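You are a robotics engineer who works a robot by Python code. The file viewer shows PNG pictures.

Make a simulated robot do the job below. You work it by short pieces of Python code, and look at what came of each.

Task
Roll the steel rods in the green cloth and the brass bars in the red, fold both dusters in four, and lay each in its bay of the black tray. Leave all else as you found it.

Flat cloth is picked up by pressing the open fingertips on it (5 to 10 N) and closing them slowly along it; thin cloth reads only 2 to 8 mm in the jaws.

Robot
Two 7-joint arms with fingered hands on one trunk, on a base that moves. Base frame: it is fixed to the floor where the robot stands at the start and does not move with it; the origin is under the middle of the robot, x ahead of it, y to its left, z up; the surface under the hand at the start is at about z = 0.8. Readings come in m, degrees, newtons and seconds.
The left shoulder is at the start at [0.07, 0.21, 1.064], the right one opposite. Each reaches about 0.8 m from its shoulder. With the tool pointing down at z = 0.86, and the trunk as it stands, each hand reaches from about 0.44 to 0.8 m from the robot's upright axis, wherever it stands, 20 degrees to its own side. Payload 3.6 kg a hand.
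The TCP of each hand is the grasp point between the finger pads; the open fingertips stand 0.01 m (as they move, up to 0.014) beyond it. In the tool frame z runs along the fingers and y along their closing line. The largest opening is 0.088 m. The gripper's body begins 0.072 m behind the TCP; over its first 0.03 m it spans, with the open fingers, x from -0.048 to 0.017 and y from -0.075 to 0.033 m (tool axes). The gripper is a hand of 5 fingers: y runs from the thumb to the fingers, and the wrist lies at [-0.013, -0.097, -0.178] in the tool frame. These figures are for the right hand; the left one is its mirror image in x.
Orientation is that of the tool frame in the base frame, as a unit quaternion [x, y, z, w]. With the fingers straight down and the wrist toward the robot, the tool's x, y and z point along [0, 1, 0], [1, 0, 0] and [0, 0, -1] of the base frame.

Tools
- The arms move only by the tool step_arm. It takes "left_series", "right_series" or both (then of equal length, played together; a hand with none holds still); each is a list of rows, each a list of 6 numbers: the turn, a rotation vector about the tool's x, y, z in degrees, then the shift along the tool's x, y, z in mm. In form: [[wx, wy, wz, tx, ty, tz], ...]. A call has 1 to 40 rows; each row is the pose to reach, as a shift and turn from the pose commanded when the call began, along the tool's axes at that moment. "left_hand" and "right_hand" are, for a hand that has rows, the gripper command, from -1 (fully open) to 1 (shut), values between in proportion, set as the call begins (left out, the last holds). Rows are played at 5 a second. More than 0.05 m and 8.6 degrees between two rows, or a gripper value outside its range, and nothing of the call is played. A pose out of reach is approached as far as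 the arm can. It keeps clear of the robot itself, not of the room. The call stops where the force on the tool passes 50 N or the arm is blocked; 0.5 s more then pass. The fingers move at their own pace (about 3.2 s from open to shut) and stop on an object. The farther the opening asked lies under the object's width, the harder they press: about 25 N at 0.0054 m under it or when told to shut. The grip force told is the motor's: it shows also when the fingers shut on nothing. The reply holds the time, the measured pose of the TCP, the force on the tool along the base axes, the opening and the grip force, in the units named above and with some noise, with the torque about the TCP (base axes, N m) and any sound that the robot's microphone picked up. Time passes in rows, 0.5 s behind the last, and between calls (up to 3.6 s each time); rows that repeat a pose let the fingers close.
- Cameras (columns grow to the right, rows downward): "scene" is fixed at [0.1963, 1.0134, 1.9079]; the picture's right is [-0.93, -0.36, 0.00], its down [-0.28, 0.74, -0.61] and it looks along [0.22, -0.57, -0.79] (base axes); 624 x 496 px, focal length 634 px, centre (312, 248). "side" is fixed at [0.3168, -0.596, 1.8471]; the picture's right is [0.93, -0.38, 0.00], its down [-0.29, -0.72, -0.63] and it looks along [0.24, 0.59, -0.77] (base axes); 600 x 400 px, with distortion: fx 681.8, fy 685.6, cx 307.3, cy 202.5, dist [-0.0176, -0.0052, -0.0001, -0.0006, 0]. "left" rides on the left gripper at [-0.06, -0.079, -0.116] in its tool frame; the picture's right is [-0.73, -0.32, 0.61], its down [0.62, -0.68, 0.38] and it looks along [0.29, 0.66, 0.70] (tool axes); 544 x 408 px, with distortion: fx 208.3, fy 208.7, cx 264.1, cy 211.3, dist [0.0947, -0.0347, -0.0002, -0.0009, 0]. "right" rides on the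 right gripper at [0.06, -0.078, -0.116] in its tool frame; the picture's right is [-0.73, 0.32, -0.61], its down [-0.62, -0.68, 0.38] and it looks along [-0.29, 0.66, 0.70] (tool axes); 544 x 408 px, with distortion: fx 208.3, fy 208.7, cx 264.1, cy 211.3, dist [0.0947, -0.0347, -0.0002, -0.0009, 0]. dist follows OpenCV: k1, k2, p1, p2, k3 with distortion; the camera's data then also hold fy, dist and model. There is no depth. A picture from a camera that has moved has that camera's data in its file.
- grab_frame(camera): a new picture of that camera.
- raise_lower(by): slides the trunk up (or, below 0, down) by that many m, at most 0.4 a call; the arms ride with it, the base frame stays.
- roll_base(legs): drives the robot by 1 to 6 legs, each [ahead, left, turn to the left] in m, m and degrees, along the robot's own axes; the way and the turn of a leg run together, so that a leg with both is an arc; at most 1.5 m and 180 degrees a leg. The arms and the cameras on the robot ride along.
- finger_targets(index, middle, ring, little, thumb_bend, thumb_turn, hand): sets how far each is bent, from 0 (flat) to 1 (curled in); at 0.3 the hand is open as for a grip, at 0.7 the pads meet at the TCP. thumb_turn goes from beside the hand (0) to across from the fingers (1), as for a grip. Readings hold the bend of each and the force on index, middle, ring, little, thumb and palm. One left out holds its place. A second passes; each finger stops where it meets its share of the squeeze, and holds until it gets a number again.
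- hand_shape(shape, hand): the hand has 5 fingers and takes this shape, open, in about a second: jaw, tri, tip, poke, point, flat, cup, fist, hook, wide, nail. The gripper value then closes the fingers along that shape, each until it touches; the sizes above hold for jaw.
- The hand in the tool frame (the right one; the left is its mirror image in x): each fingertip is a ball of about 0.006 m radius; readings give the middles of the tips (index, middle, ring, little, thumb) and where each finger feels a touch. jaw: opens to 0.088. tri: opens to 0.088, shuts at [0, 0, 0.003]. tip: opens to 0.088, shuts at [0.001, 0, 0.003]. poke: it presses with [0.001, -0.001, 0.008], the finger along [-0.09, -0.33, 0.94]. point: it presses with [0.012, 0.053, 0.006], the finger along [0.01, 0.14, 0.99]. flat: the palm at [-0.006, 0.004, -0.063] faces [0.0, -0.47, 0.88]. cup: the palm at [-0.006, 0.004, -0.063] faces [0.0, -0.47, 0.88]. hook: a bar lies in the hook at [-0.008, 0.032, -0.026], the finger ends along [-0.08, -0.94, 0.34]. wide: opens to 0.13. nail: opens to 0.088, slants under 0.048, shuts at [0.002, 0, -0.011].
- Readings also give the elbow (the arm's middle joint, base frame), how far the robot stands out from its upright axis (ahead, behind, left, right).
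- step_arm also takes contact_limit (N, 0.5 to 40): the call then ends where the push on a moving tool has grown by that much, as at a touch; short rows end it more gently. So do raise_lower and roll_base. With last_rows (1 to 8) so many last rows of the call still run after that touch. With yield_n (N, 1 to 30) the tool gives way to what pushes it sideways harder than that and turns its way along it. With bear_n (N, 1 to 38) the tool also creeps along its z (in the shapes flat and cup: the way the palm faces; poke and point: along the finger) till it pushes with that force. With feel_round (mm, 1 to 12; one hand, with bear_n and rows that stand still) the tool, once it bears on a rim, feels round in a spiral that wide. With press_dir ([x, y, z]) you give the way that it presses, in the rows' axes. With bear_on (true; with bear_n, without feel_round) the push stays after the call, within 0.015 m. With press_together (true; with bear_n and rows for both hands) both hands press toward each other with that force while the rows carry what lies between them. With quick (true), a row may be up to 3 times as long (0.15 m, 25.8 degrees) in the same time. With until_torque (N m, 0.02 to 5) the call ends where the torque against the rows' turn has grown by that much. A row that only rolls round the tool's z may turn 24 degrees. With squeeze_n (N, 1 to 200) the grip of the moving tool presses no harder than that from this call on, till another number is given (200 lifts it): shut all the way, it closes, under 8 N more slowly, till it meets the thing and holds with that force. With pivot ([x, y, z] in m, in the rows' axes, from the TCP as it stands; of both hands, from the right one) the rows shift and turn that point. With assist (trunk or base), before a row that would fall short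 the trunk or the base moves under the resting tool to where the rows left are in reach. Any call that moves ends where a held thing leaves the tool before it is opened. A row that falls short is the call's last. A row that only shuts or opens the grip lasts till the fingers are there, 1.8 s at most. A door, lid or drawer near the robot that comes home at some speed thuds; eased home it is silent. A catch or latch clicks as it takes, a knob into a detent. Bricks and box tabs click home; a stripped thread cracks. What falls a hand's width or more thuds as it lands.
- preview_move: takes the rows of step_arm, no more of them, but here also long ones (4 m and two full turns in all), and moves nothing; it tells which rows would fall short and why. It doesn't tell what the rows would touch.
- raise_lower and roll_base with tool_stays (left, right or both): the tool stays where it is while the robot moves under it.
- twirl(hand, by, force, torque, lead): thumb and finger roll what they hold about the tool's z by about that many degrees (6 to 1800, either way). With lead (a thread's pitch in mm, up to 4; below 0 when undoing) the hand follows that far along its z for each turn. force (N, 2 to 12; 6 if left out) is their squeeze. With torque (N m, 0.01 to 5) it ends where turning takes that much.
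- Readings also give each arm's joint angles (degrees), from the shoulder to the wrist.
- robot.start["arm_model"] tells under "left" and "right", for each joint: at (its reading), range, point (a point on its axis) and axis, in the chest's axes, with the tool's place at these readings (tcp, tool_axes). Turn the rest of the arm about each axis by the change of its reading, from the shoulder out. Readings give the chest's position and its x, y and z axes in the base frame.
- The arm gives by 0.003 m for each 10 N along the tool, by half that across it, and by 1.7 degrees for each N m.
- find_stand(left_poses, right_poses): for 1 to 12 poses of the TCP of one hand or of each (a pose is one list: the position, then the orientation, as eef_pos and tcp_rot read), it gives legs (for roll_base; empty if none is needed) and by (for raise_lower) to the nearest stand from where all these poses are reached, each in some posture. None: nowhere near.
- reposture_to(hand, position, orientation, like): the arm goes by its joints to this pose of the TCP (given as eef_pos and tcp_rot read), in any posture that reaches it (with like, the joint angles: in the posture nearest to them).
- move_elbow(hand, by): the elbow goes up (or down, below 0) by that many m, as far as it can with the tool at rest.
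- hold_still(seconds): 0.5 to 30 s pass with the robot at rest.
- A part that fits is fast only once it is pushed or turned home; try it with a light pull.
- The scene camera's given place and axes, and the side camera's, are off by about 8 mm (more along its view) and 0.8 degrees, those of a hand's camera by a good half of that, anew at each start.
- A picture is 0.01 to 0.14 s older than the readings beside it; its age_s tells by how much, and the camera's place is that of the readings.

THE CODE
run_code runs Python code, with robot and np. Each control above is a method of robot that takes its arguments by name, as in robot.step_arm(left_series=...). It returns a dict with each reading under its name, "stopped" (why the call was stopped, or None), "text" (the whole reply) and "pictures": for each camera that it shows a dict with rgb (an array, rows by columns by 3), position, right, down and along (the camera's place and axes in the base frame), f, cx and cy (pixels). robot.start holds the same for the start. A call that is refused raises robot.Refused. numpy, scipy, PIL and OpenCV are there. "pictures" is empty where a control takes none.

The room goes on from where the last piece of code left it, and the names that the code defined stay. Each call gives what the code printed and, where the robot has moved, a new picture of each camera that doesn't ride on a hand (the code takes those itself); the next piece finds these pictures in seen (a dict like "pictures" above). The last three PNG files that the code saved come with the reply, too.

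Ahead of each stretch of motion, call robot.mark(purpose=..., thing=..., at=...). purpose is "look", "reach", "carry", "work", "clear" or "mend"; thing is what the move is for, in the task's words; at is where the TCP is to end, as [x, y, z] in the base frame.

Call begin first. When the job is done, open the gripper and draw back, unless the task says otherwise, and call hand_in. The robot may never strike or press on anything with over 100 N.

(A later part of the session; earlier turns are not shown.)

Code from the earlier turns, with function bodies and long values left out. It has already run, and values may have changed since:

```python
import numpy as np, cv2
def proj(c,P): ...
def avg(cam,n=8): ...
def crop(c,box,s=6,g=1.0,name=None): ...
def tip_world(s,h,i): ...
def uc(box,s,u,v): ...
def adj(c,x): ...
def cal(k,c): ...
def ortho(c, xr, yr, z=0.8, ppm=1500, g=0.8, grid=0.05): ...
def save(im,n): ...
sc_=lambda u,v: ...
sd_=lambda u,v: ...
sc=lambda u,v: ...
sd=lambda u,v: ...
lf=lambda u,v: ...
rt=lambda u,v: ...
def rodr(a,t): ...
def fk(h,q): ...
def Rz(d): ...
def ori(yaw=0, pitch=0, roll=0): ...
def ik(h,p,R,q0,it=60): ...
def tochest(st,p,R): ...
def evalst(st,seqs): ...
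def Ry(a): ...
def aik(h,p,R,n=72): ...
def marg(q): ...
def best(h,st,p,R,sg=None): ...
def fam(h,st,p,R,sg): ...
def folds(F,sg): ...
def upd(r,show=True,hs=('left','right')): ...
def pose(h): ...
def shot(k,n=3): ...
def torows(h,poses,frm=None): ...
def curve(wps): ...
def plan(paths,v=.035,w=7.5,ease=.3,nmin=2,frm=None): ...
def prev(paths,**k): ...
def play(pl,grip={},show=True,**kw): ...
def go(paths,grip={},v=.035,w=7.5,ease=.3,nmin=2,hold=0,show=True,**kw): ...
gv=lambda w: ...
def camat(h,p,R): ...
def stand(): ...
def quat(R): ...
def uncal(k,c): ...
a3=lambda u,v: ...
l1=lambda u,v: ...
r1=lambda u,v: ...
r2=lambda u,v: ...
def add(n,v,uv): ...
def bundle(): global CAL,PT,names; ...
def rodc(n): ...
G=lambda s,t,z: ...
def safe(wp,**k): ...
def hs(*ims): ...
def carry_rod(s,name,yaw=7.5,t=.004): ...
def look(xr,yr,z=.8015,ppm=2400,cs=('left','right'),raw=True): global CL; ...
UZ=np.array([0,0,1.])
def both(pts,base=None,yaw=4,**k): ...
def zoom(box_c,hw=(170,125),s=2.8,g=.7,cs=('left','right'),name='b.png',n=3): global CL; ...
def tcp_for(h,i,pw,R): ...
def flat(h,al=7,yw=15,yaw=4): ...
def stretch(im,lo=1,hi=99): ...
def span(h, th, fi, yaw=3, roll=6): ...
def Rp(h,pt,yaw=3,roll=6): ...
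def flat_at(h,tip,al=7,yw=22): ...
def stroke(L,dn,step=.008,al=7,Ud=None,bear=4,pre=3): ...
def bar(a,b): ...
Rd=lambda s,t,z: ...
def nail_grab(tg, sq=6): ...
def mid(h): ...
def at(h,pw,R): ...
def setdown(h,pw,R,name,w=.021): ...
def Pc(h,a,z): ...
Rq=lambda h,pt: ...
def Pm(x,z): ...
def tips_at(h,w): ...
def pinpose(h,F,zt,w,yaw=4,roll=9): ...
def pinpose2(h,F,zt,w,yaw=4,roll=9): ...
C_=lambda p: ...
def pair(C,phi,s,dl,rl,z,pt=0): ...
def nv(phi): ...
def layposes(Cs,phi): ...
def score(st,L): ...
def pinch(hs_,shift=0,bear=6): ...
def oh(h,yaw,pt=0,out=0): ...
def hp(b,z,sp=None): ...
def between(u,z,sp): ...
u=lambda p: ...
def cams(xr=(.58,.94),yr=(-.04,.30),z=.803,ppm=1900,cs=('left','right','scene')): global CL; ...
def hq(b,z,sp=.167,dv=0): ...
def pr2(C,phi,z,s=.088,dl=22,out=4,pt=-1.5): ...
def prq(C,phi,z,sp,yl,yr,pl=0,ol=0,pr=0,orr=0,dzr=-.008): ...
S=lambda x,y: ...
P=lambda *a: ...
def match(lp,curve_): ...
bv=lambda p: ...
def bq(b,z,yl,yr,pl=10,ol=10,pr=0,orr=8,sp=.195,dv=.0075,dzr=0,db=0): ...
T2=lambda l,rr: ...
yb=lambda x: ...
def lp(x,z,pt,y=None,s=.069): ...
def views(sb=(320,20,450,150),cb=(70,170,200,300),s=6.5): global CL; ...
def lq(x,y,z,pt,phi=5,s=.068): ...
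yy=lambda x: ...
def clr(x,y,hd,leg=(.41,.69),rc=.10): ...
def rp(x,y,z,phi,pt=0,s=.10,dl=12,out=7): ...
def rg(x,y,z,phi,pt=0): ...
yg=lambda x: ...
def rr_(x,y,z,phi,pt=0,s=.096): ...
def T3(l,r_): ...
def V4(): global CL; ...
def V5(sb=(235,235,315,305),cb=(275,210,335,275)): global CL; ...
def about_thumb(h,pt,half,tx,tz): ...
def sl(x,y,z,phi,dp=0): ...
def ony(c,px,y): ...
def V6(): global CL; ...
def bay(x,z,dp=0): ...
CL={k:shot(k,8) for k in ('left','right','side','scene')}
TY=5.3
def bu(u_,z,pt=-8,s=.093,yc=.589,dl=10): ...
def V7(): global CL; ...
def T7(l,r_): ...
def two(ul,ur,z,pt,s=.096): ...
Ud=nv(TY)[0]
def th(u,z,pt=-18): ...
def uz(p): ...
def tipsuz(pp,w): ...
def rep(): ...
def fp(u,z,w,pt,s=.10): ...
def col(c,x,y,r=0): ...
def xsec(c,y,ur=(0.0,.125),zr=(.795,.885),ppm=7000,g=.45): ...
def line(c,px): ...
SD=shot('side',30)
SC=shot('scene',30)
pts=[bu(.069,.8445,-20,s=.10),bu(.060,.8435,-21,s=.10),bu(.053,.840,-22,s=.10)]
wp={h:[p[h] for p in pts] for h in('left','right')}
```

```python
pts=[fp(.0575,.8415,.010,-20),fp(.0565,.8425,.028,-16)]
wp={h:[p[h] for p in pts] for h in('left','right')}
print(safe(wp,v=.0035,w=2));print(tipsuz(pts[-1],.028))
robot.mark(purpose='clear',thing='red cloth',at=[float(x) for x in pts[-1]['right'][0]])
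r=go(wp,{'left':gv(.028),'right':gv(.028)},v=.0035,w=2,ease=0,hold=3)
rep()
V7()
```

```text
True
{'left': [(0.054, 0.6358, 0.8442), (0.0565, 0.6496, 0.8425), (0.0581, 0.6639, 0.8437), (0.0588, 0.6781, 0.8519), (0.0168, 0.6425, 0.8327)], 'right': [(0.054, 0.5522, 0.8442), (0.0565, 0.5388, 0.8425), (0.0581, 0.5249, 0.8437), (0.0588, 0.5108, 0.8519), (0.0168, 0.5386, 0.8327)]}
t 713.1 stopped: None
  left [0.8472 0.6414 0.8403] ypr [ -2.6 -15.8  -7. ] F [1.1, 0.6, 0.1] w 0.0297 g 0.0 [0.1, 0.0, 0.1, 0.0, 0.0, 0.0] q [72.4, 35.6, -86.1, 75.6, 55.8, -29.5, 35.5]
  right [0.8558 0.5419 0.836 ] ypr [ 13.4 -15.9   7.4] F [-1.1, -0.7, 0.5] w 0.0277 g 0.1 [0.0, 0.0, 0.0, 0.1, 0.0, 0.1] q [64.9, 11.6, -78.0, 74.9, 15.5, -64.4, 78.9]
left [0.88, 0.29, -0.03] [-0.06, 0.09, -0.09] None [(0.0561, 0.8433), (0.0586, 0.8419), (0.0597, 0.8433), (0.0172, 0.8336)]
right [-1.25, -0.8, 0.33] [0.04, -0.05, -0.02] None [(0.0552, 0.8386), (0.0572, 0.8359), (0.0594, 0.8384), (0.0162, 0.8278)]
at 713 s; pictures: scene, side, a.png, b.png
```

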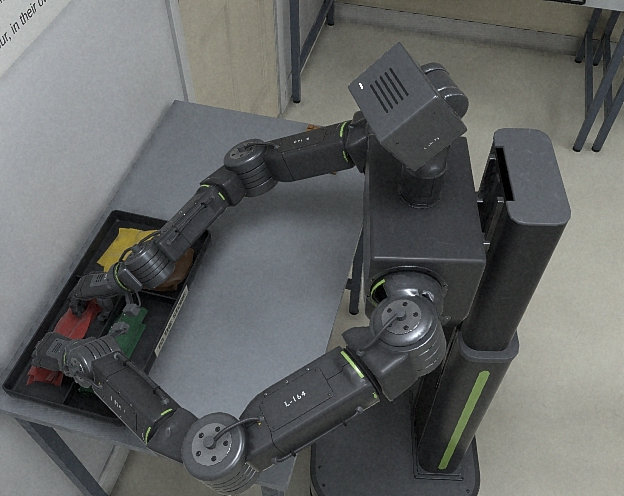

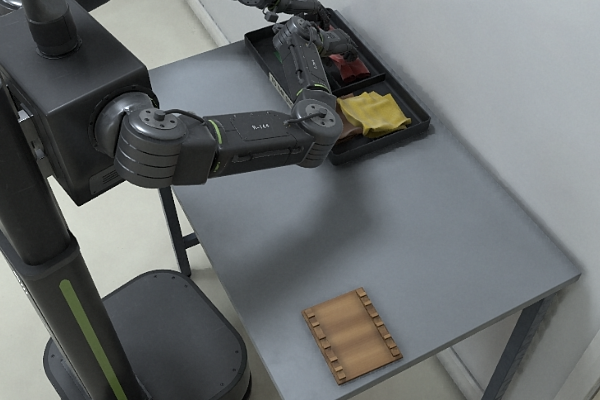

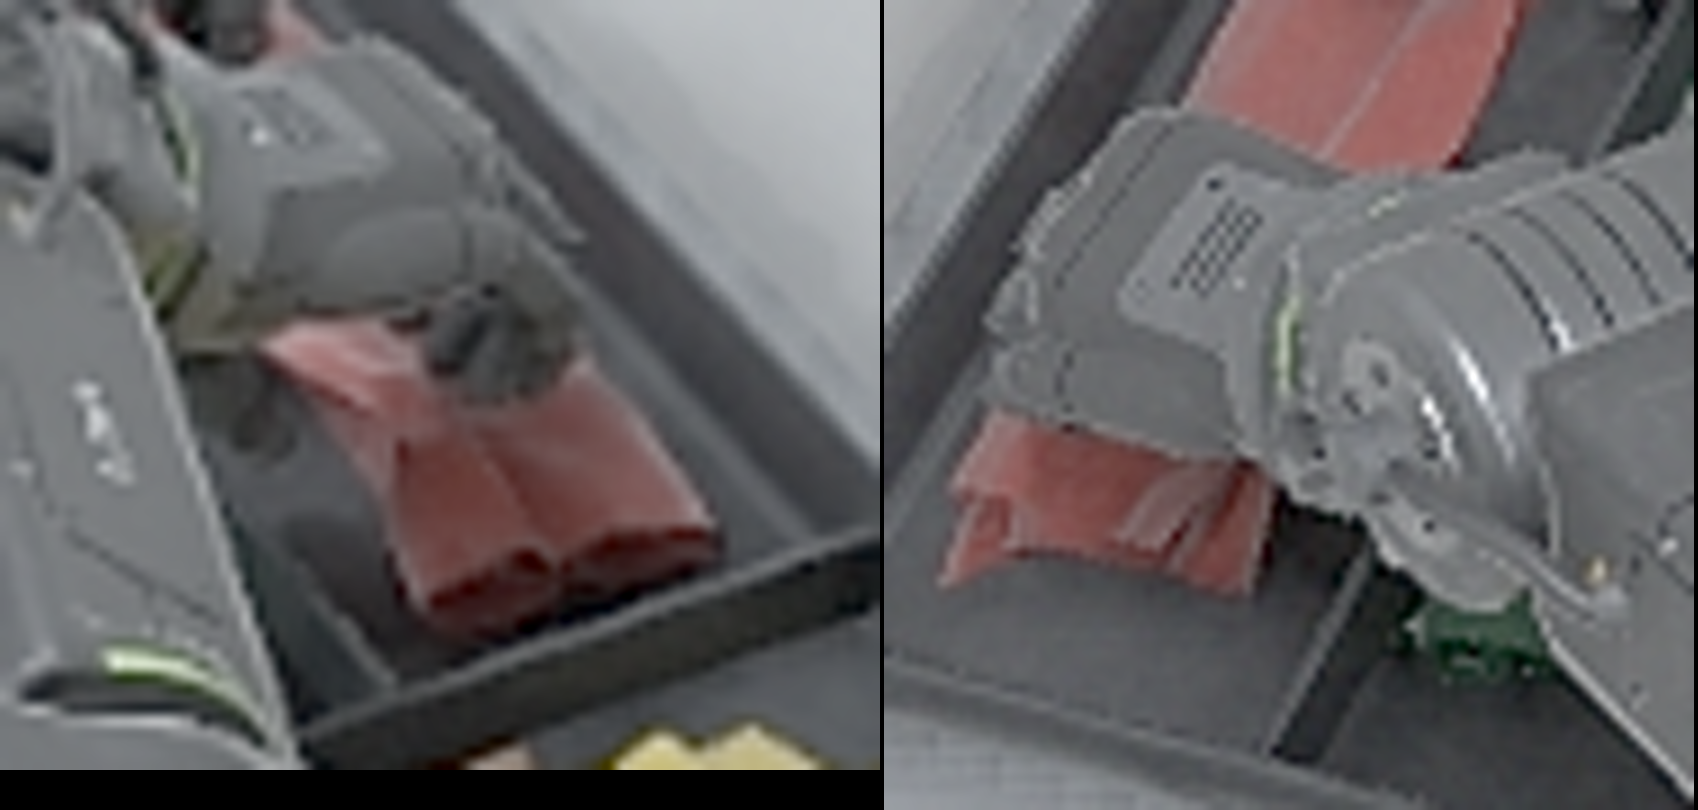

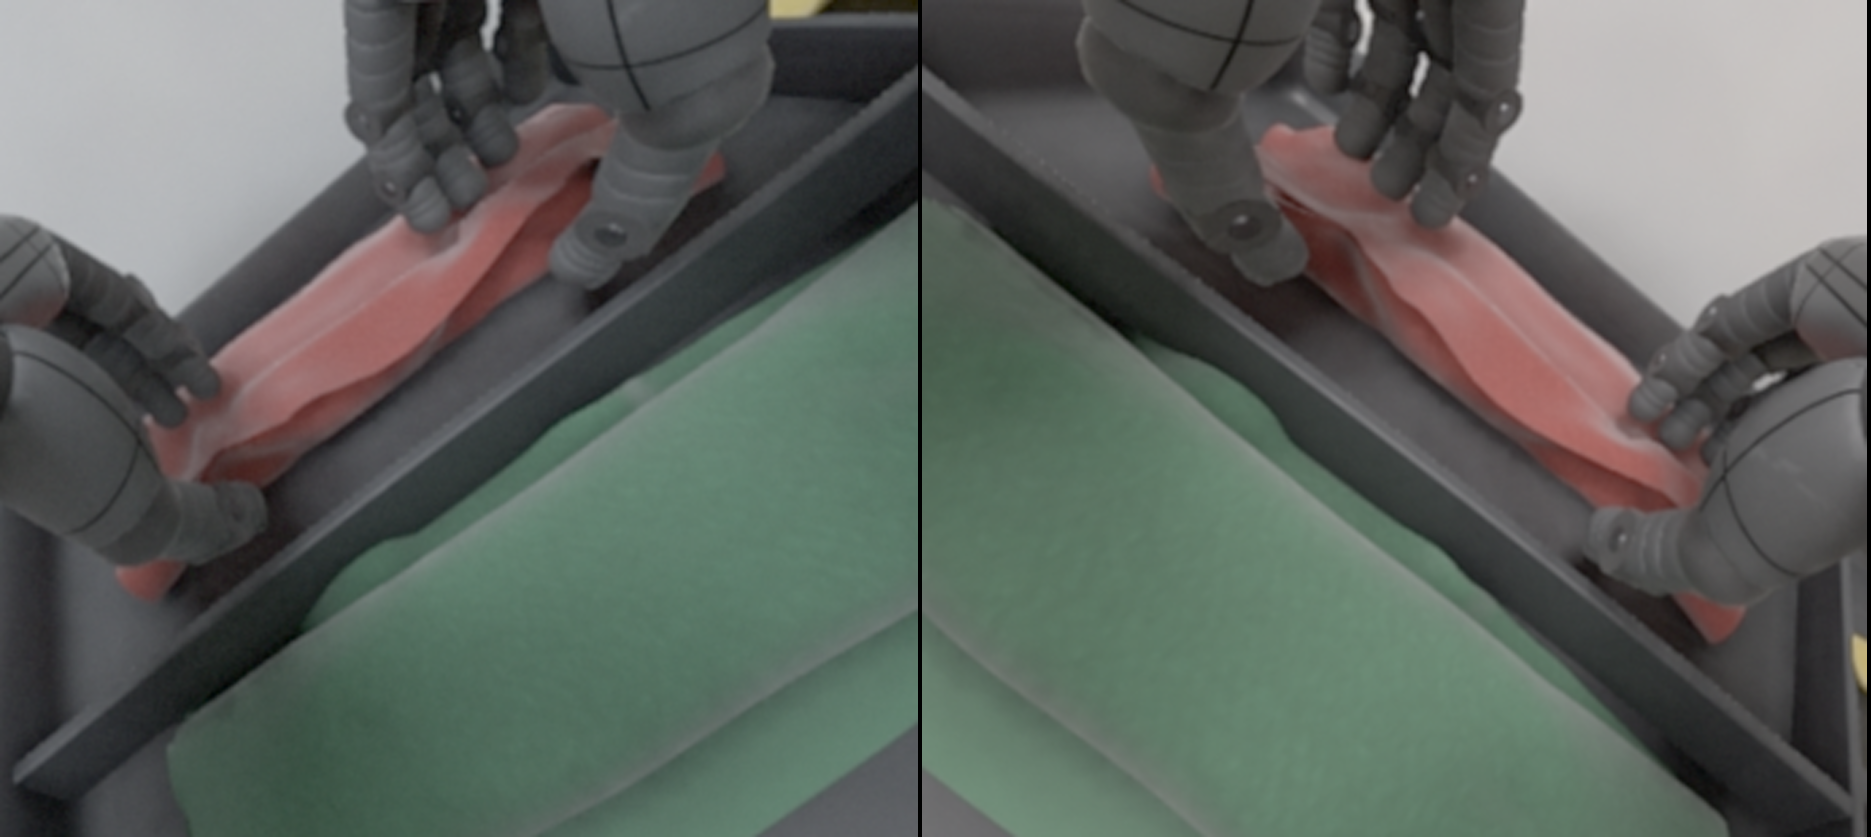

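```python
SD=shot('side',30);SC=shot('scene',30)
save(hs(crop(SD,(335,48,378,88),20,.4),crop(SC,(20,352,66,392),20,.4)),'a.png')
save(np.vstack([hs(ortho(CL['left'],(.81,.93),(.47,.71),z=.822,ppm=3800,grid=.02,g=.55),ortho(CL['right'],(.81,.93),(.47,.71),z=.822,ppm=3800,grid=.02,g=.55)),hs(ortho(SD,(.81,.93),(.47,.71),z=.815,ppm=3800,grid=.02,g=.55),ortho(SC,(.81,.93),(.47,.71),z=.815,ppm=3800,grid=.02,g=.55))]),'b.png')
```

```text
at 713 s; pictures: a.png, b.png
```

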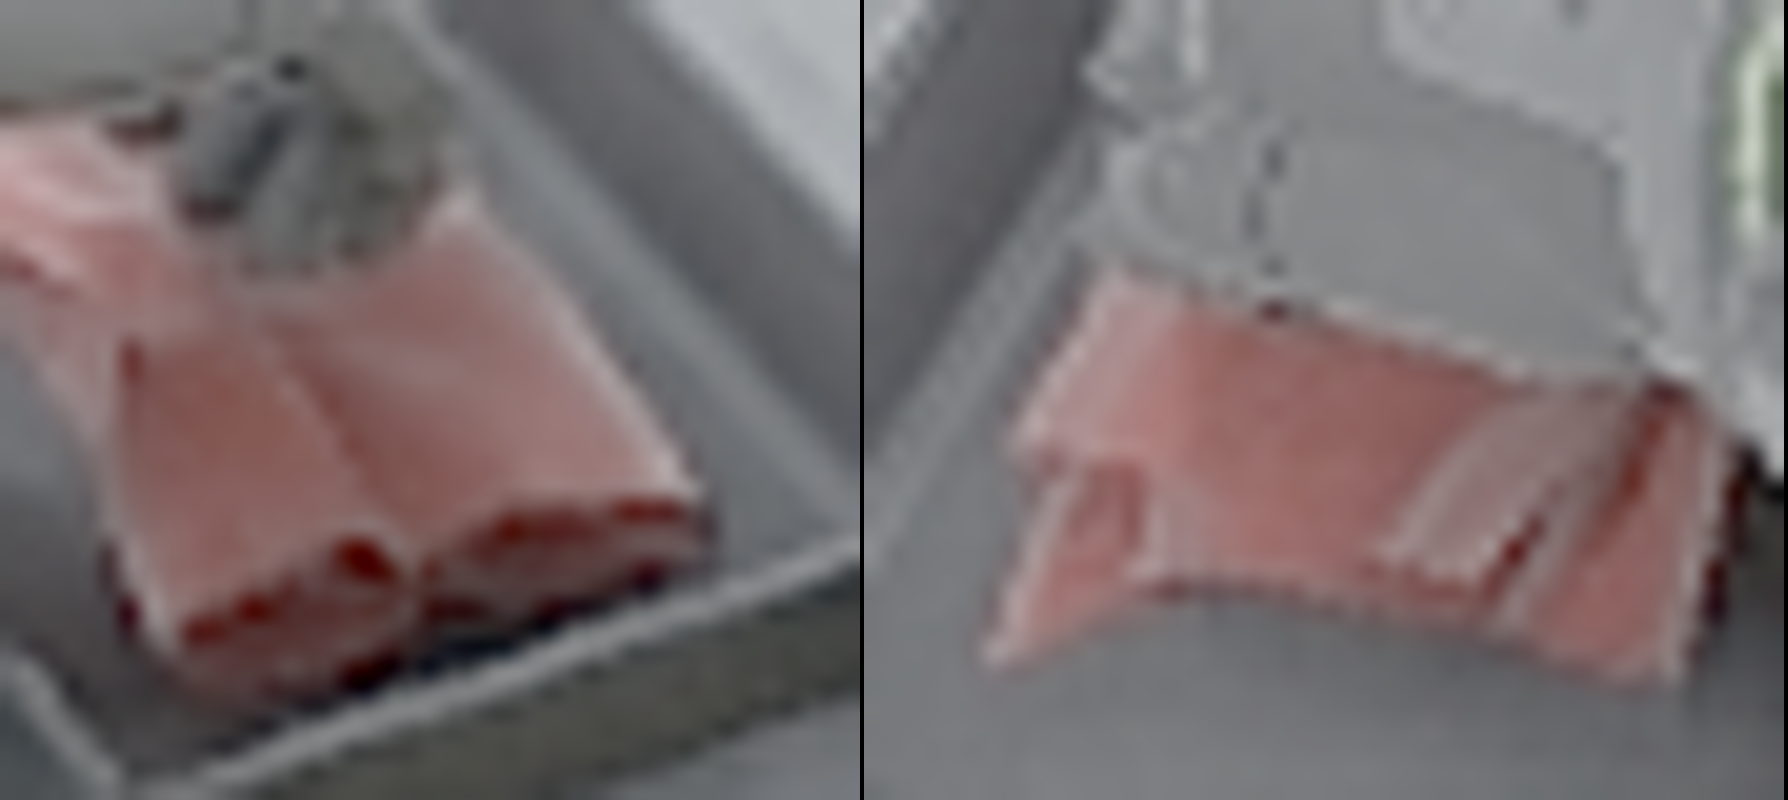

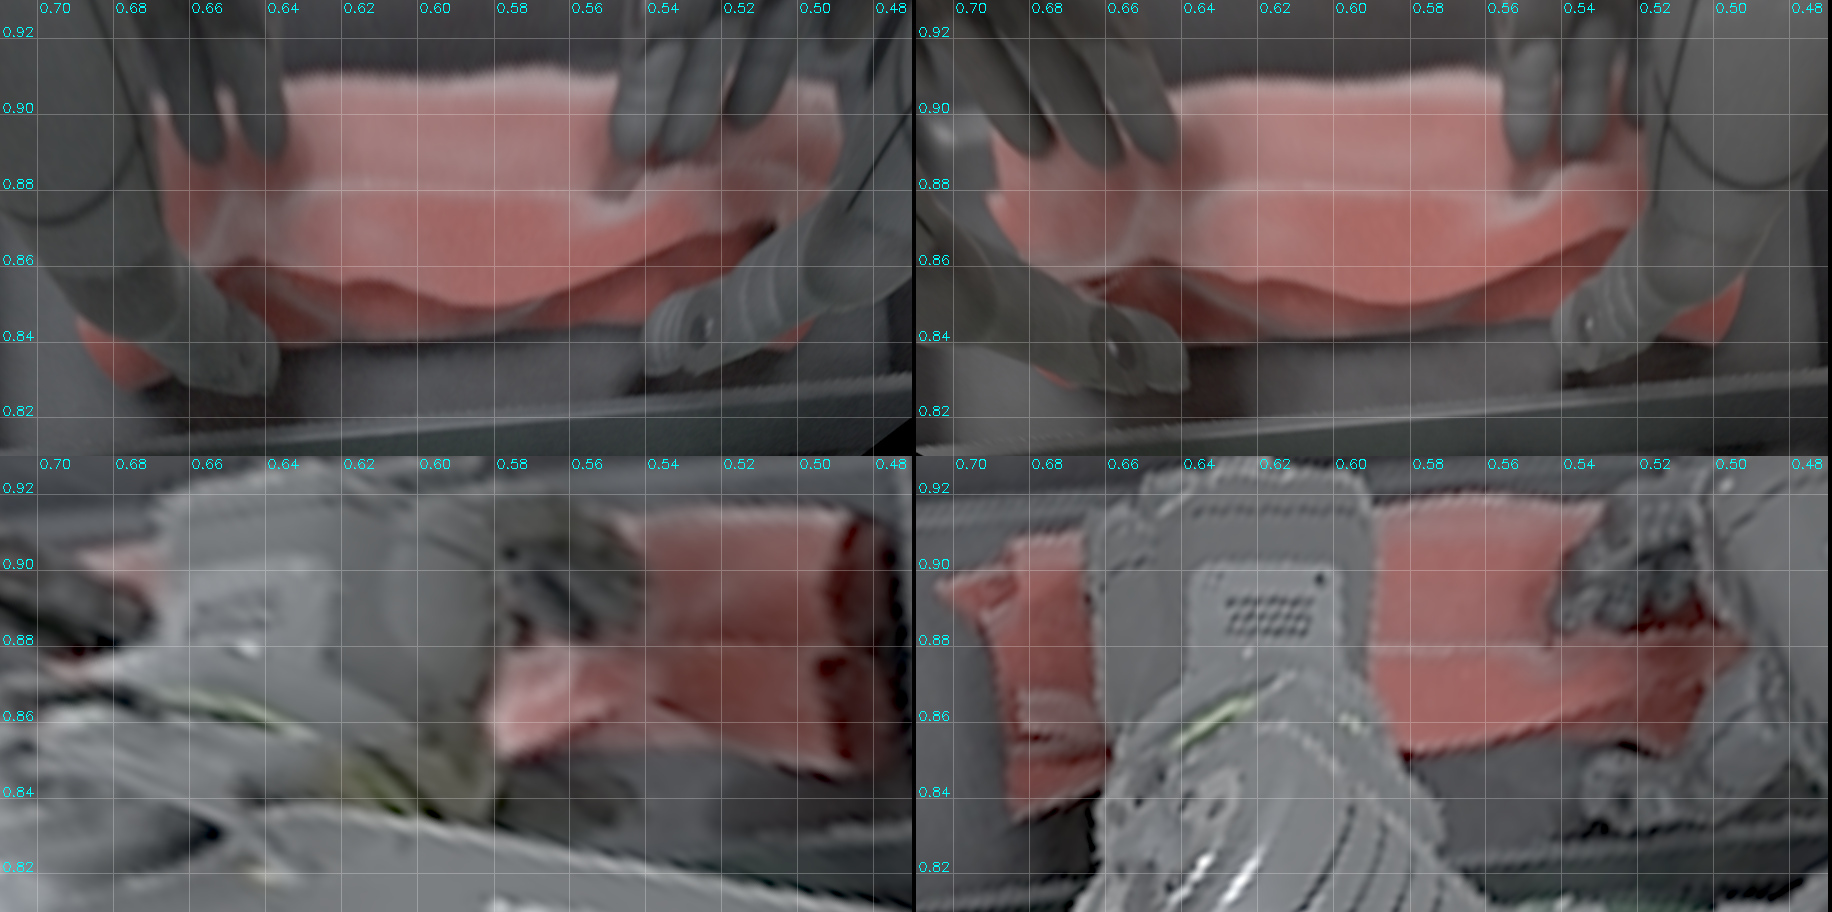

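```python
def camR(p,R,h='right'):
    m=1 if h=='right' else -1
    return p+R@np.array([.06*m,-.078,-.116]),R@np.array([-.29*m,.66,.70]),R@np.array([-.73,.32*m,-.61*m]),R@np.array([-.62*m,-.68,.38])
tgt=np.array([.8152,.589,.815])+.062*Ud+Rz(TY)@[0,-.103,0]
for (x,y,z,yw_,pt) in [(.92,.42,.862,45,-25),(.92,.41,.862,50,-30),(.93,.40,.862,40,-20),(.91,.40,.862,35,-25),(.93,.42,.862,55,-20)]:
    p=np.array([x,y,z]);R=oh('right',yw_,pt,0)
    c,al,rt_,dn=camR(p,R);d=tgt-c
    px=(264+208*(d@rt_)/(d@al),211+208*(d@dn)/(d@al))
    wp={'right':[(pose('right')[0]+UZ*.022,pose('right')[1]),(p,R)]}
    print((x,y,z,yw_,pt),c.round(3),np.round(px),'dist',np.linalg.norm(d).round(3),'elev',np.degrees(np.arcsin(-d[2]/np.linalg.norm(d))).round(),'az',np.degrees(np.arctan2(d[0],d[1])).round(),safe(wp,v=.02,w=6),fam('right',stand(),p,R,-1)[:2])
```

```text
(0.92, 0.42, 0.862, 45, -25) [0.793 0.378 0.934] [156. 210.] dist 0.19 elev 39.0 az 39.0 True (57, array([ 74.,  37., -89.,  79.,  39., -23.,  45.]))
(0.92, 0.41, 0.862, 50, -30) [0.793 0.352 0.923] [156. 205.] dist 0.2 elev 33.0 az 34.0 True (62, array([ 67.,  40., -81.,  79.,  48., -16.,  27.]))
(0.93, 0.4, 0.862, 40, -20) [0.805 0.373 0.944] [133. 188.] dist 0.194 elev 42.0 az 34.0 True (51, array([ 76.,  37., -90.,  78.,  45., -29.,  43.]))
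(0.91, 0.4, 0.862, 35, -25) [0.778 0.38  0.934] [145. 196.] dist 0.196 elev 37.0 az 44.0 True (48, array([ 79.,  40., -99.,  88.,  20., -33.,  75.]))
(0.93, 0.42, 0.862, 55, -20) [0.816 0.362 0.944] [162. 200.] dist 0.197 elev 41.0 az 28.0 True (56, array([ 77.,  34., -90.,  68.,  87., -22.,  -5.]))
at 713 s; pictures: scene, side
```

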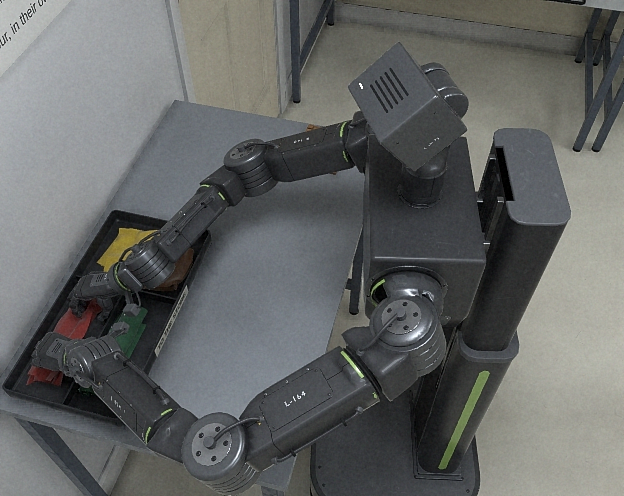

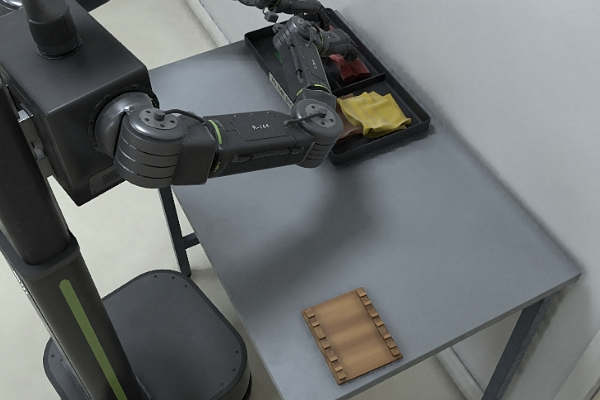

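```python
pR_,RR0_=pose('right');pL_,RL0_=pose('left')
p=np.array([.922,.432,.862]);R=oh('right',55,-23,0)
wp={'right':[(pR_+[.002,-.004,.022],RR0_),(np.array([.888,.49,.872]),oh('right',33,-19,4)),(p,R)],
    'left':[(pL_+[0,.001,.015],RL0_),(pL_+[-.003,.008,.03],RL0_),(pL_+[-.008,.02,.04],RL0_)]}
print(safe(wp,v=.018,w=6))
robot.mark(purpose='clear',thing='red cloth',at=[float(x) for x in p])
r=go(wp,v=.018,w=6,hold=1)
RV=shot('right',16);LV=shot('left',8);SD=shot('side',16);SC=shot('scene',16)
uv=np.ravel(proj(RV,tgt[None]));print(uv)
x0_,y0_=int(uv[0])-75,int(uv[1])-65
save(crop(RV,(x0_,y0_,x0_+150,y0_+115),10,.45),'a.png')
save(hs(crop(RV,(0,0,544,408),1.7,.55),crop(LV,(0,0,544,408),1.7,.55)),'b.png')
```

```text
True
t 716.6 stopped: None
  right [0.9224 0.4317 0.8626] ypr [ 54.8 -22.9  -0. ] F [-1.4, -0.9, -0.3] w 0.0277 g 0.0 [0.1, 0.0, 0.0, 0.0, 0.0, 0.0] q [77.9, 35.2, -94.0, 73.1, 77.9, -16.8, 6.3]
  left [0.8393 0.6608 0.8799] ypr [ -2.6 -15.8  -7. ] F [0.9, -0.1, 0.6] w 0.0297 g 0.1 [0.0, 0.0, 0.0, 0.0, 0.0, 0.0] q [75.9, 39.7, -85.0, 79.2, 61.8, -32.5, 31.2]
[174.1759 217.1342]
at 717 s; pictures: scene, side, a.png, b.png
```

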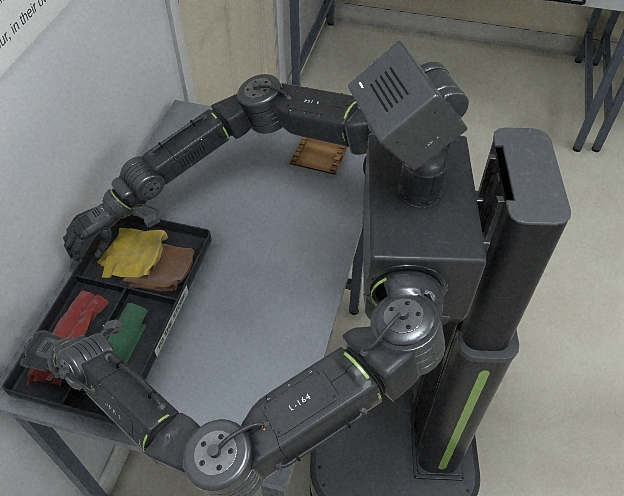

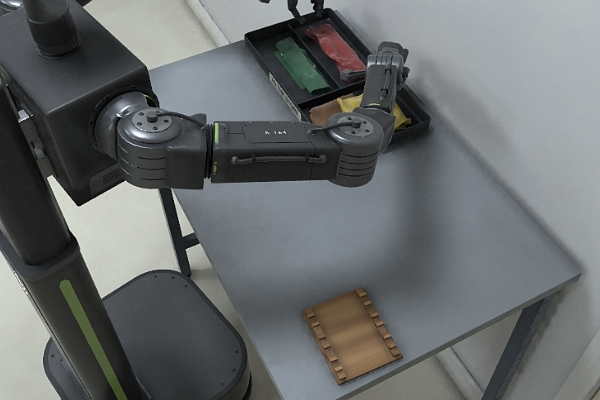

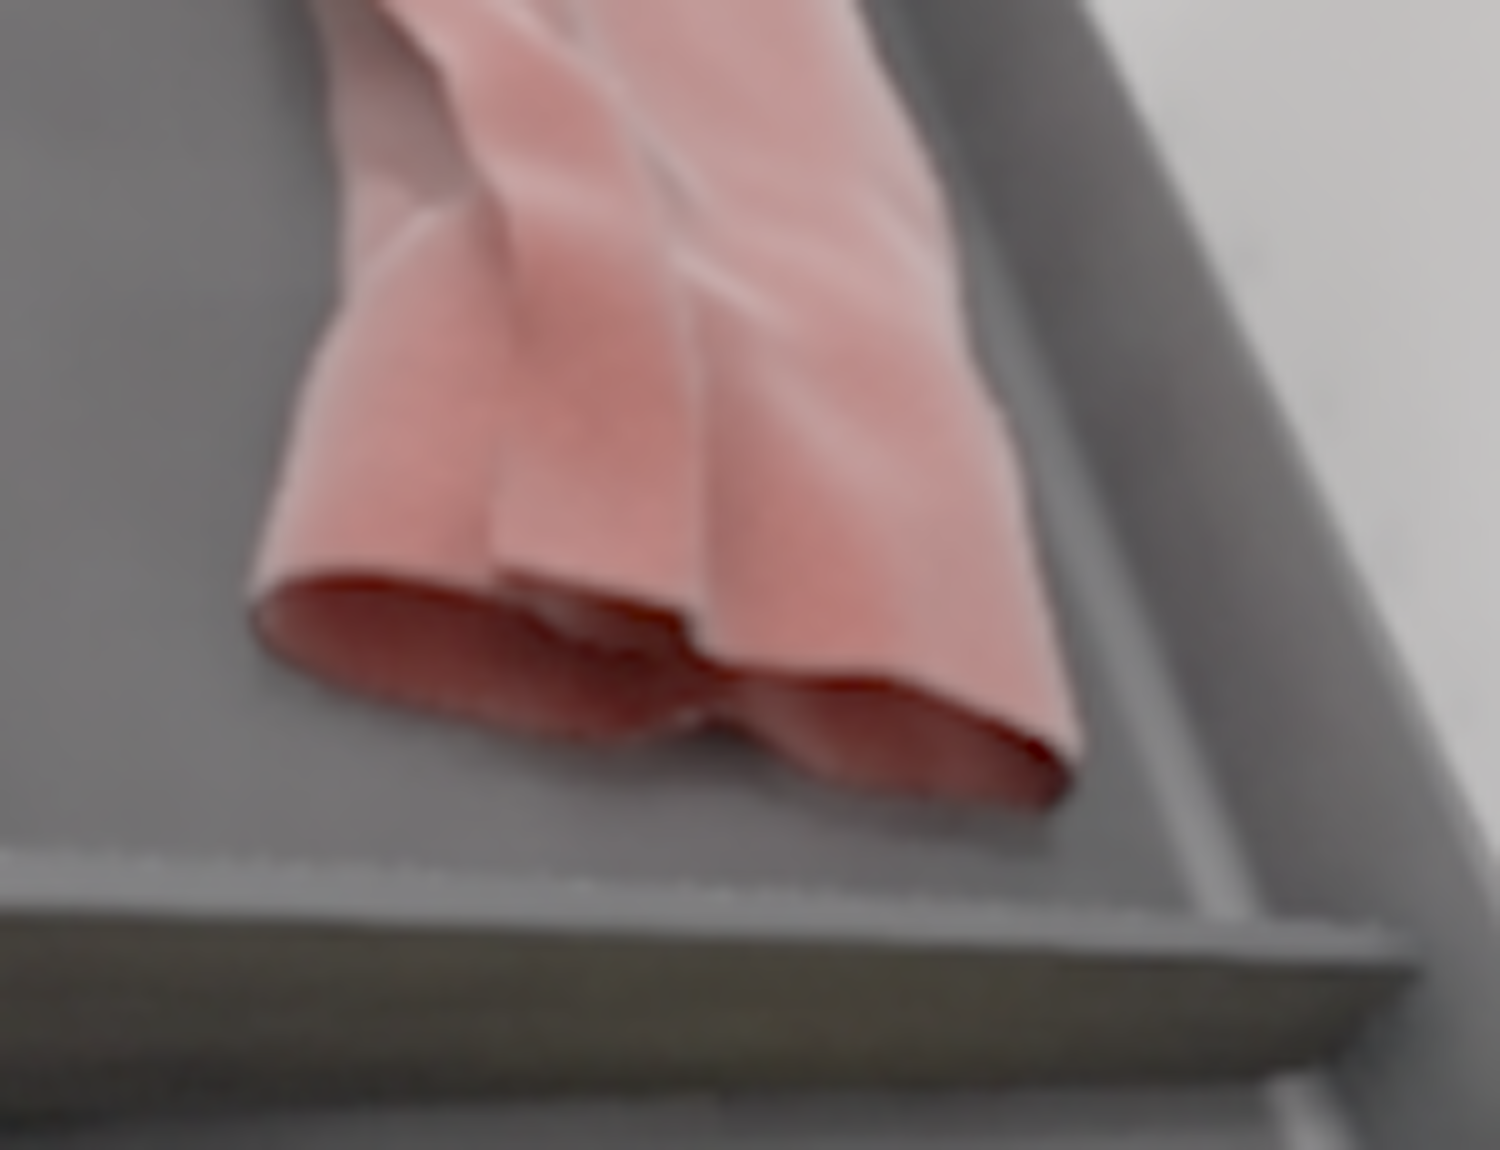

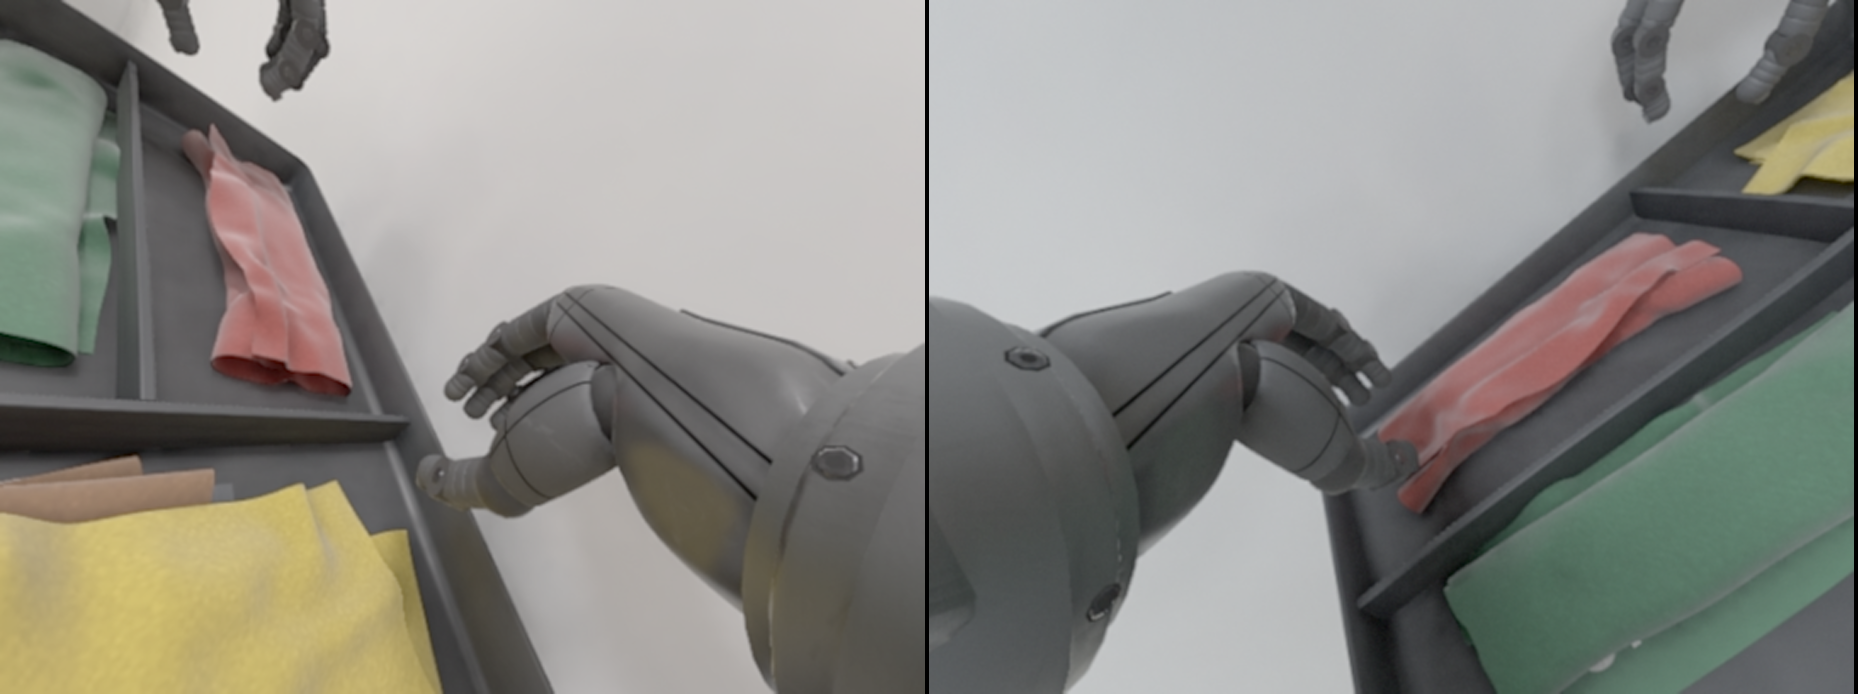

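```python
save(np.vstack([xsec(RV,y_,ur=(.01,.12),zr=(.795,.835),ppm=12000,g=.4) for y_ in(-.100,-.105)]),'a.png')
save(np.vstack([hs(ortho(RV,(.82,.93),(.47,.72),z=.818,ppm=3700,grid=.02,g=.55),ortho(LV,(.82,.93),(.47,.72),z=.818,ppm=3700,grid=.02,g=.55)),hs(ortho(SD,(.82,.93),(.47,.72),z=.818,ppm=3700,grid=.02,g=.55),ortho(SC,(.82,.93),(.47,.72),z=.818,ppm=3700,grid=.02,g=.55))]),'b.png')
```

```text
at 717 s; pictures: a.png, b.png
```

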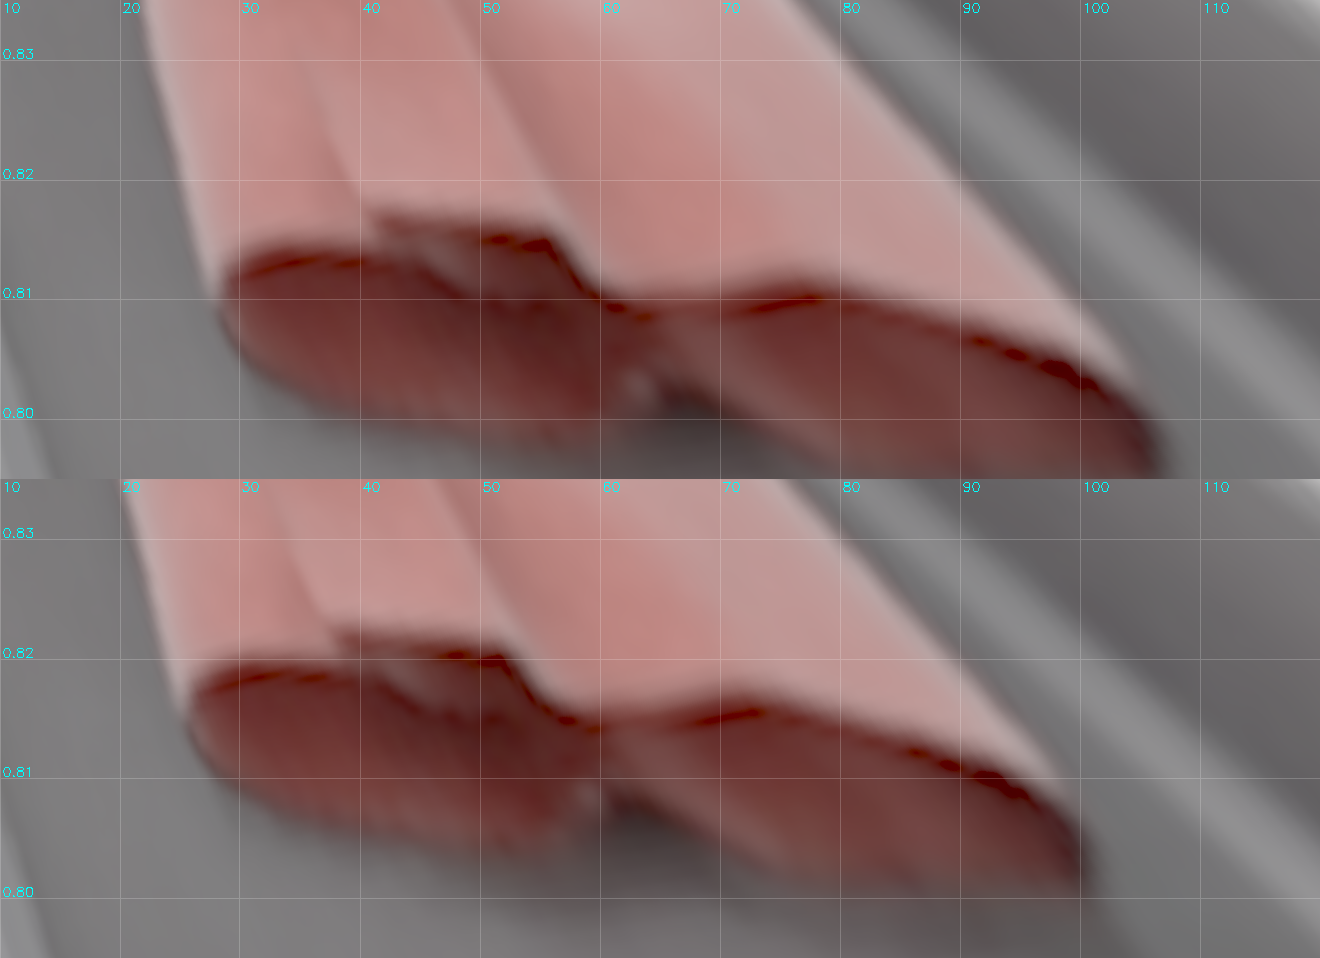

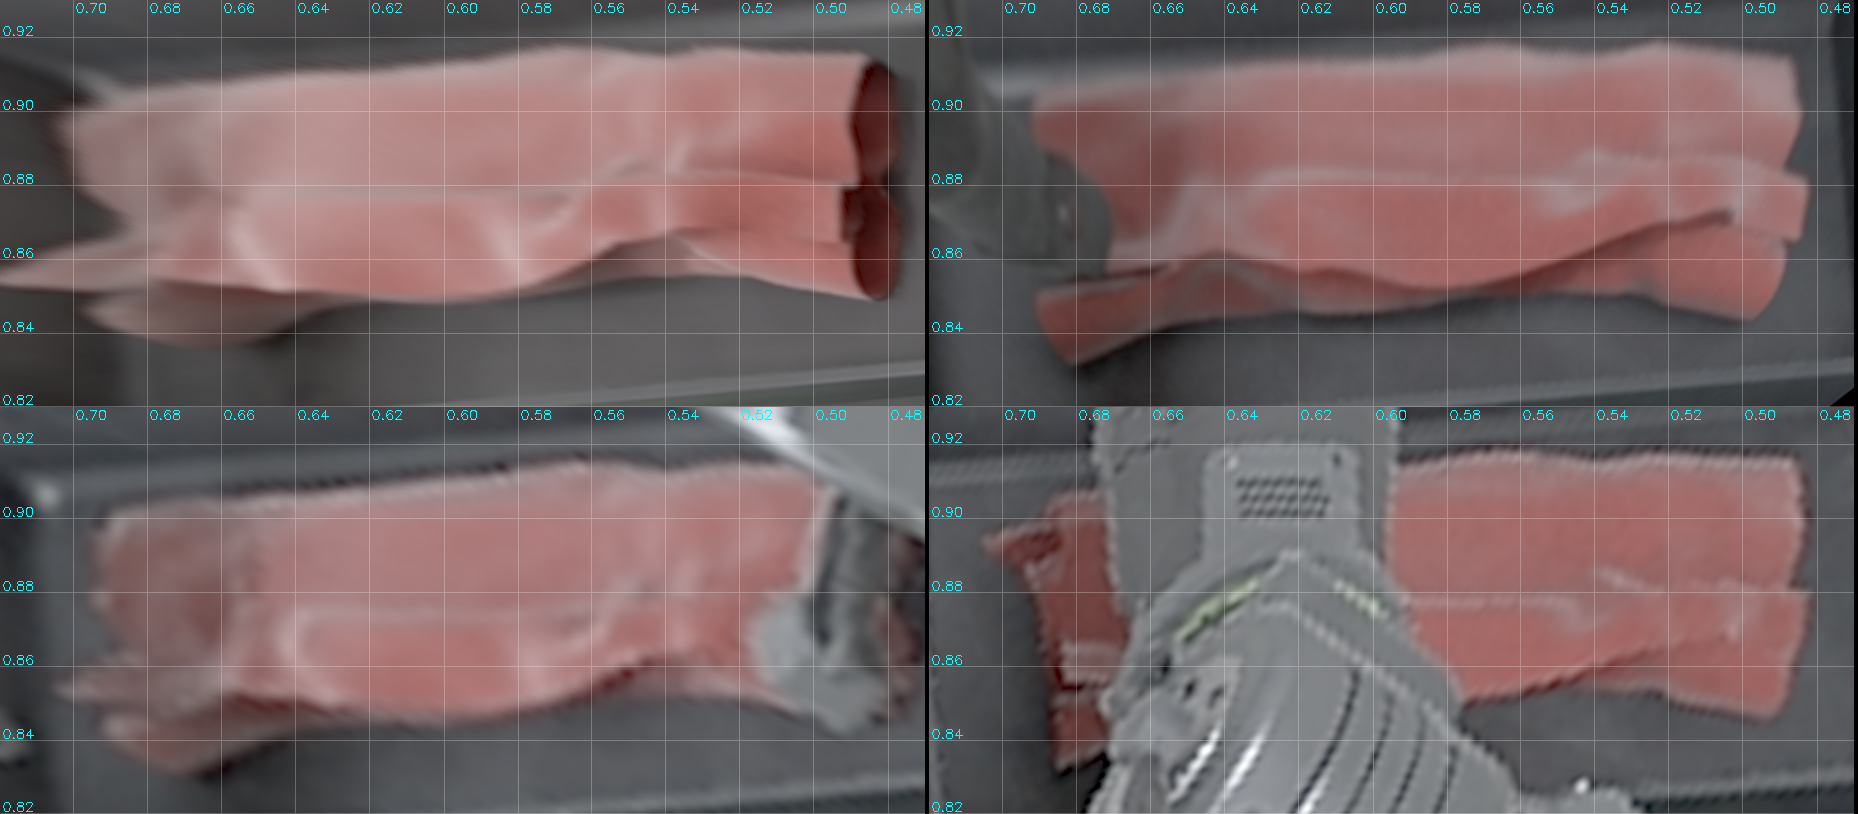

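```python
save(crop(LV,(265,125,490,310),7.5,.45),'a.png')
save(hs(crop(RV,(95,65,215,240),6,.45),crop(SD,(295,15,375,90),12,.45)),'b.png')
print(LV['position'],RV['position'])
```

```text
[0.718  0.6193 0.9794] [0.8014 0.3692 0.939 ]
at 717 s; pictures: a.png, b.png
```

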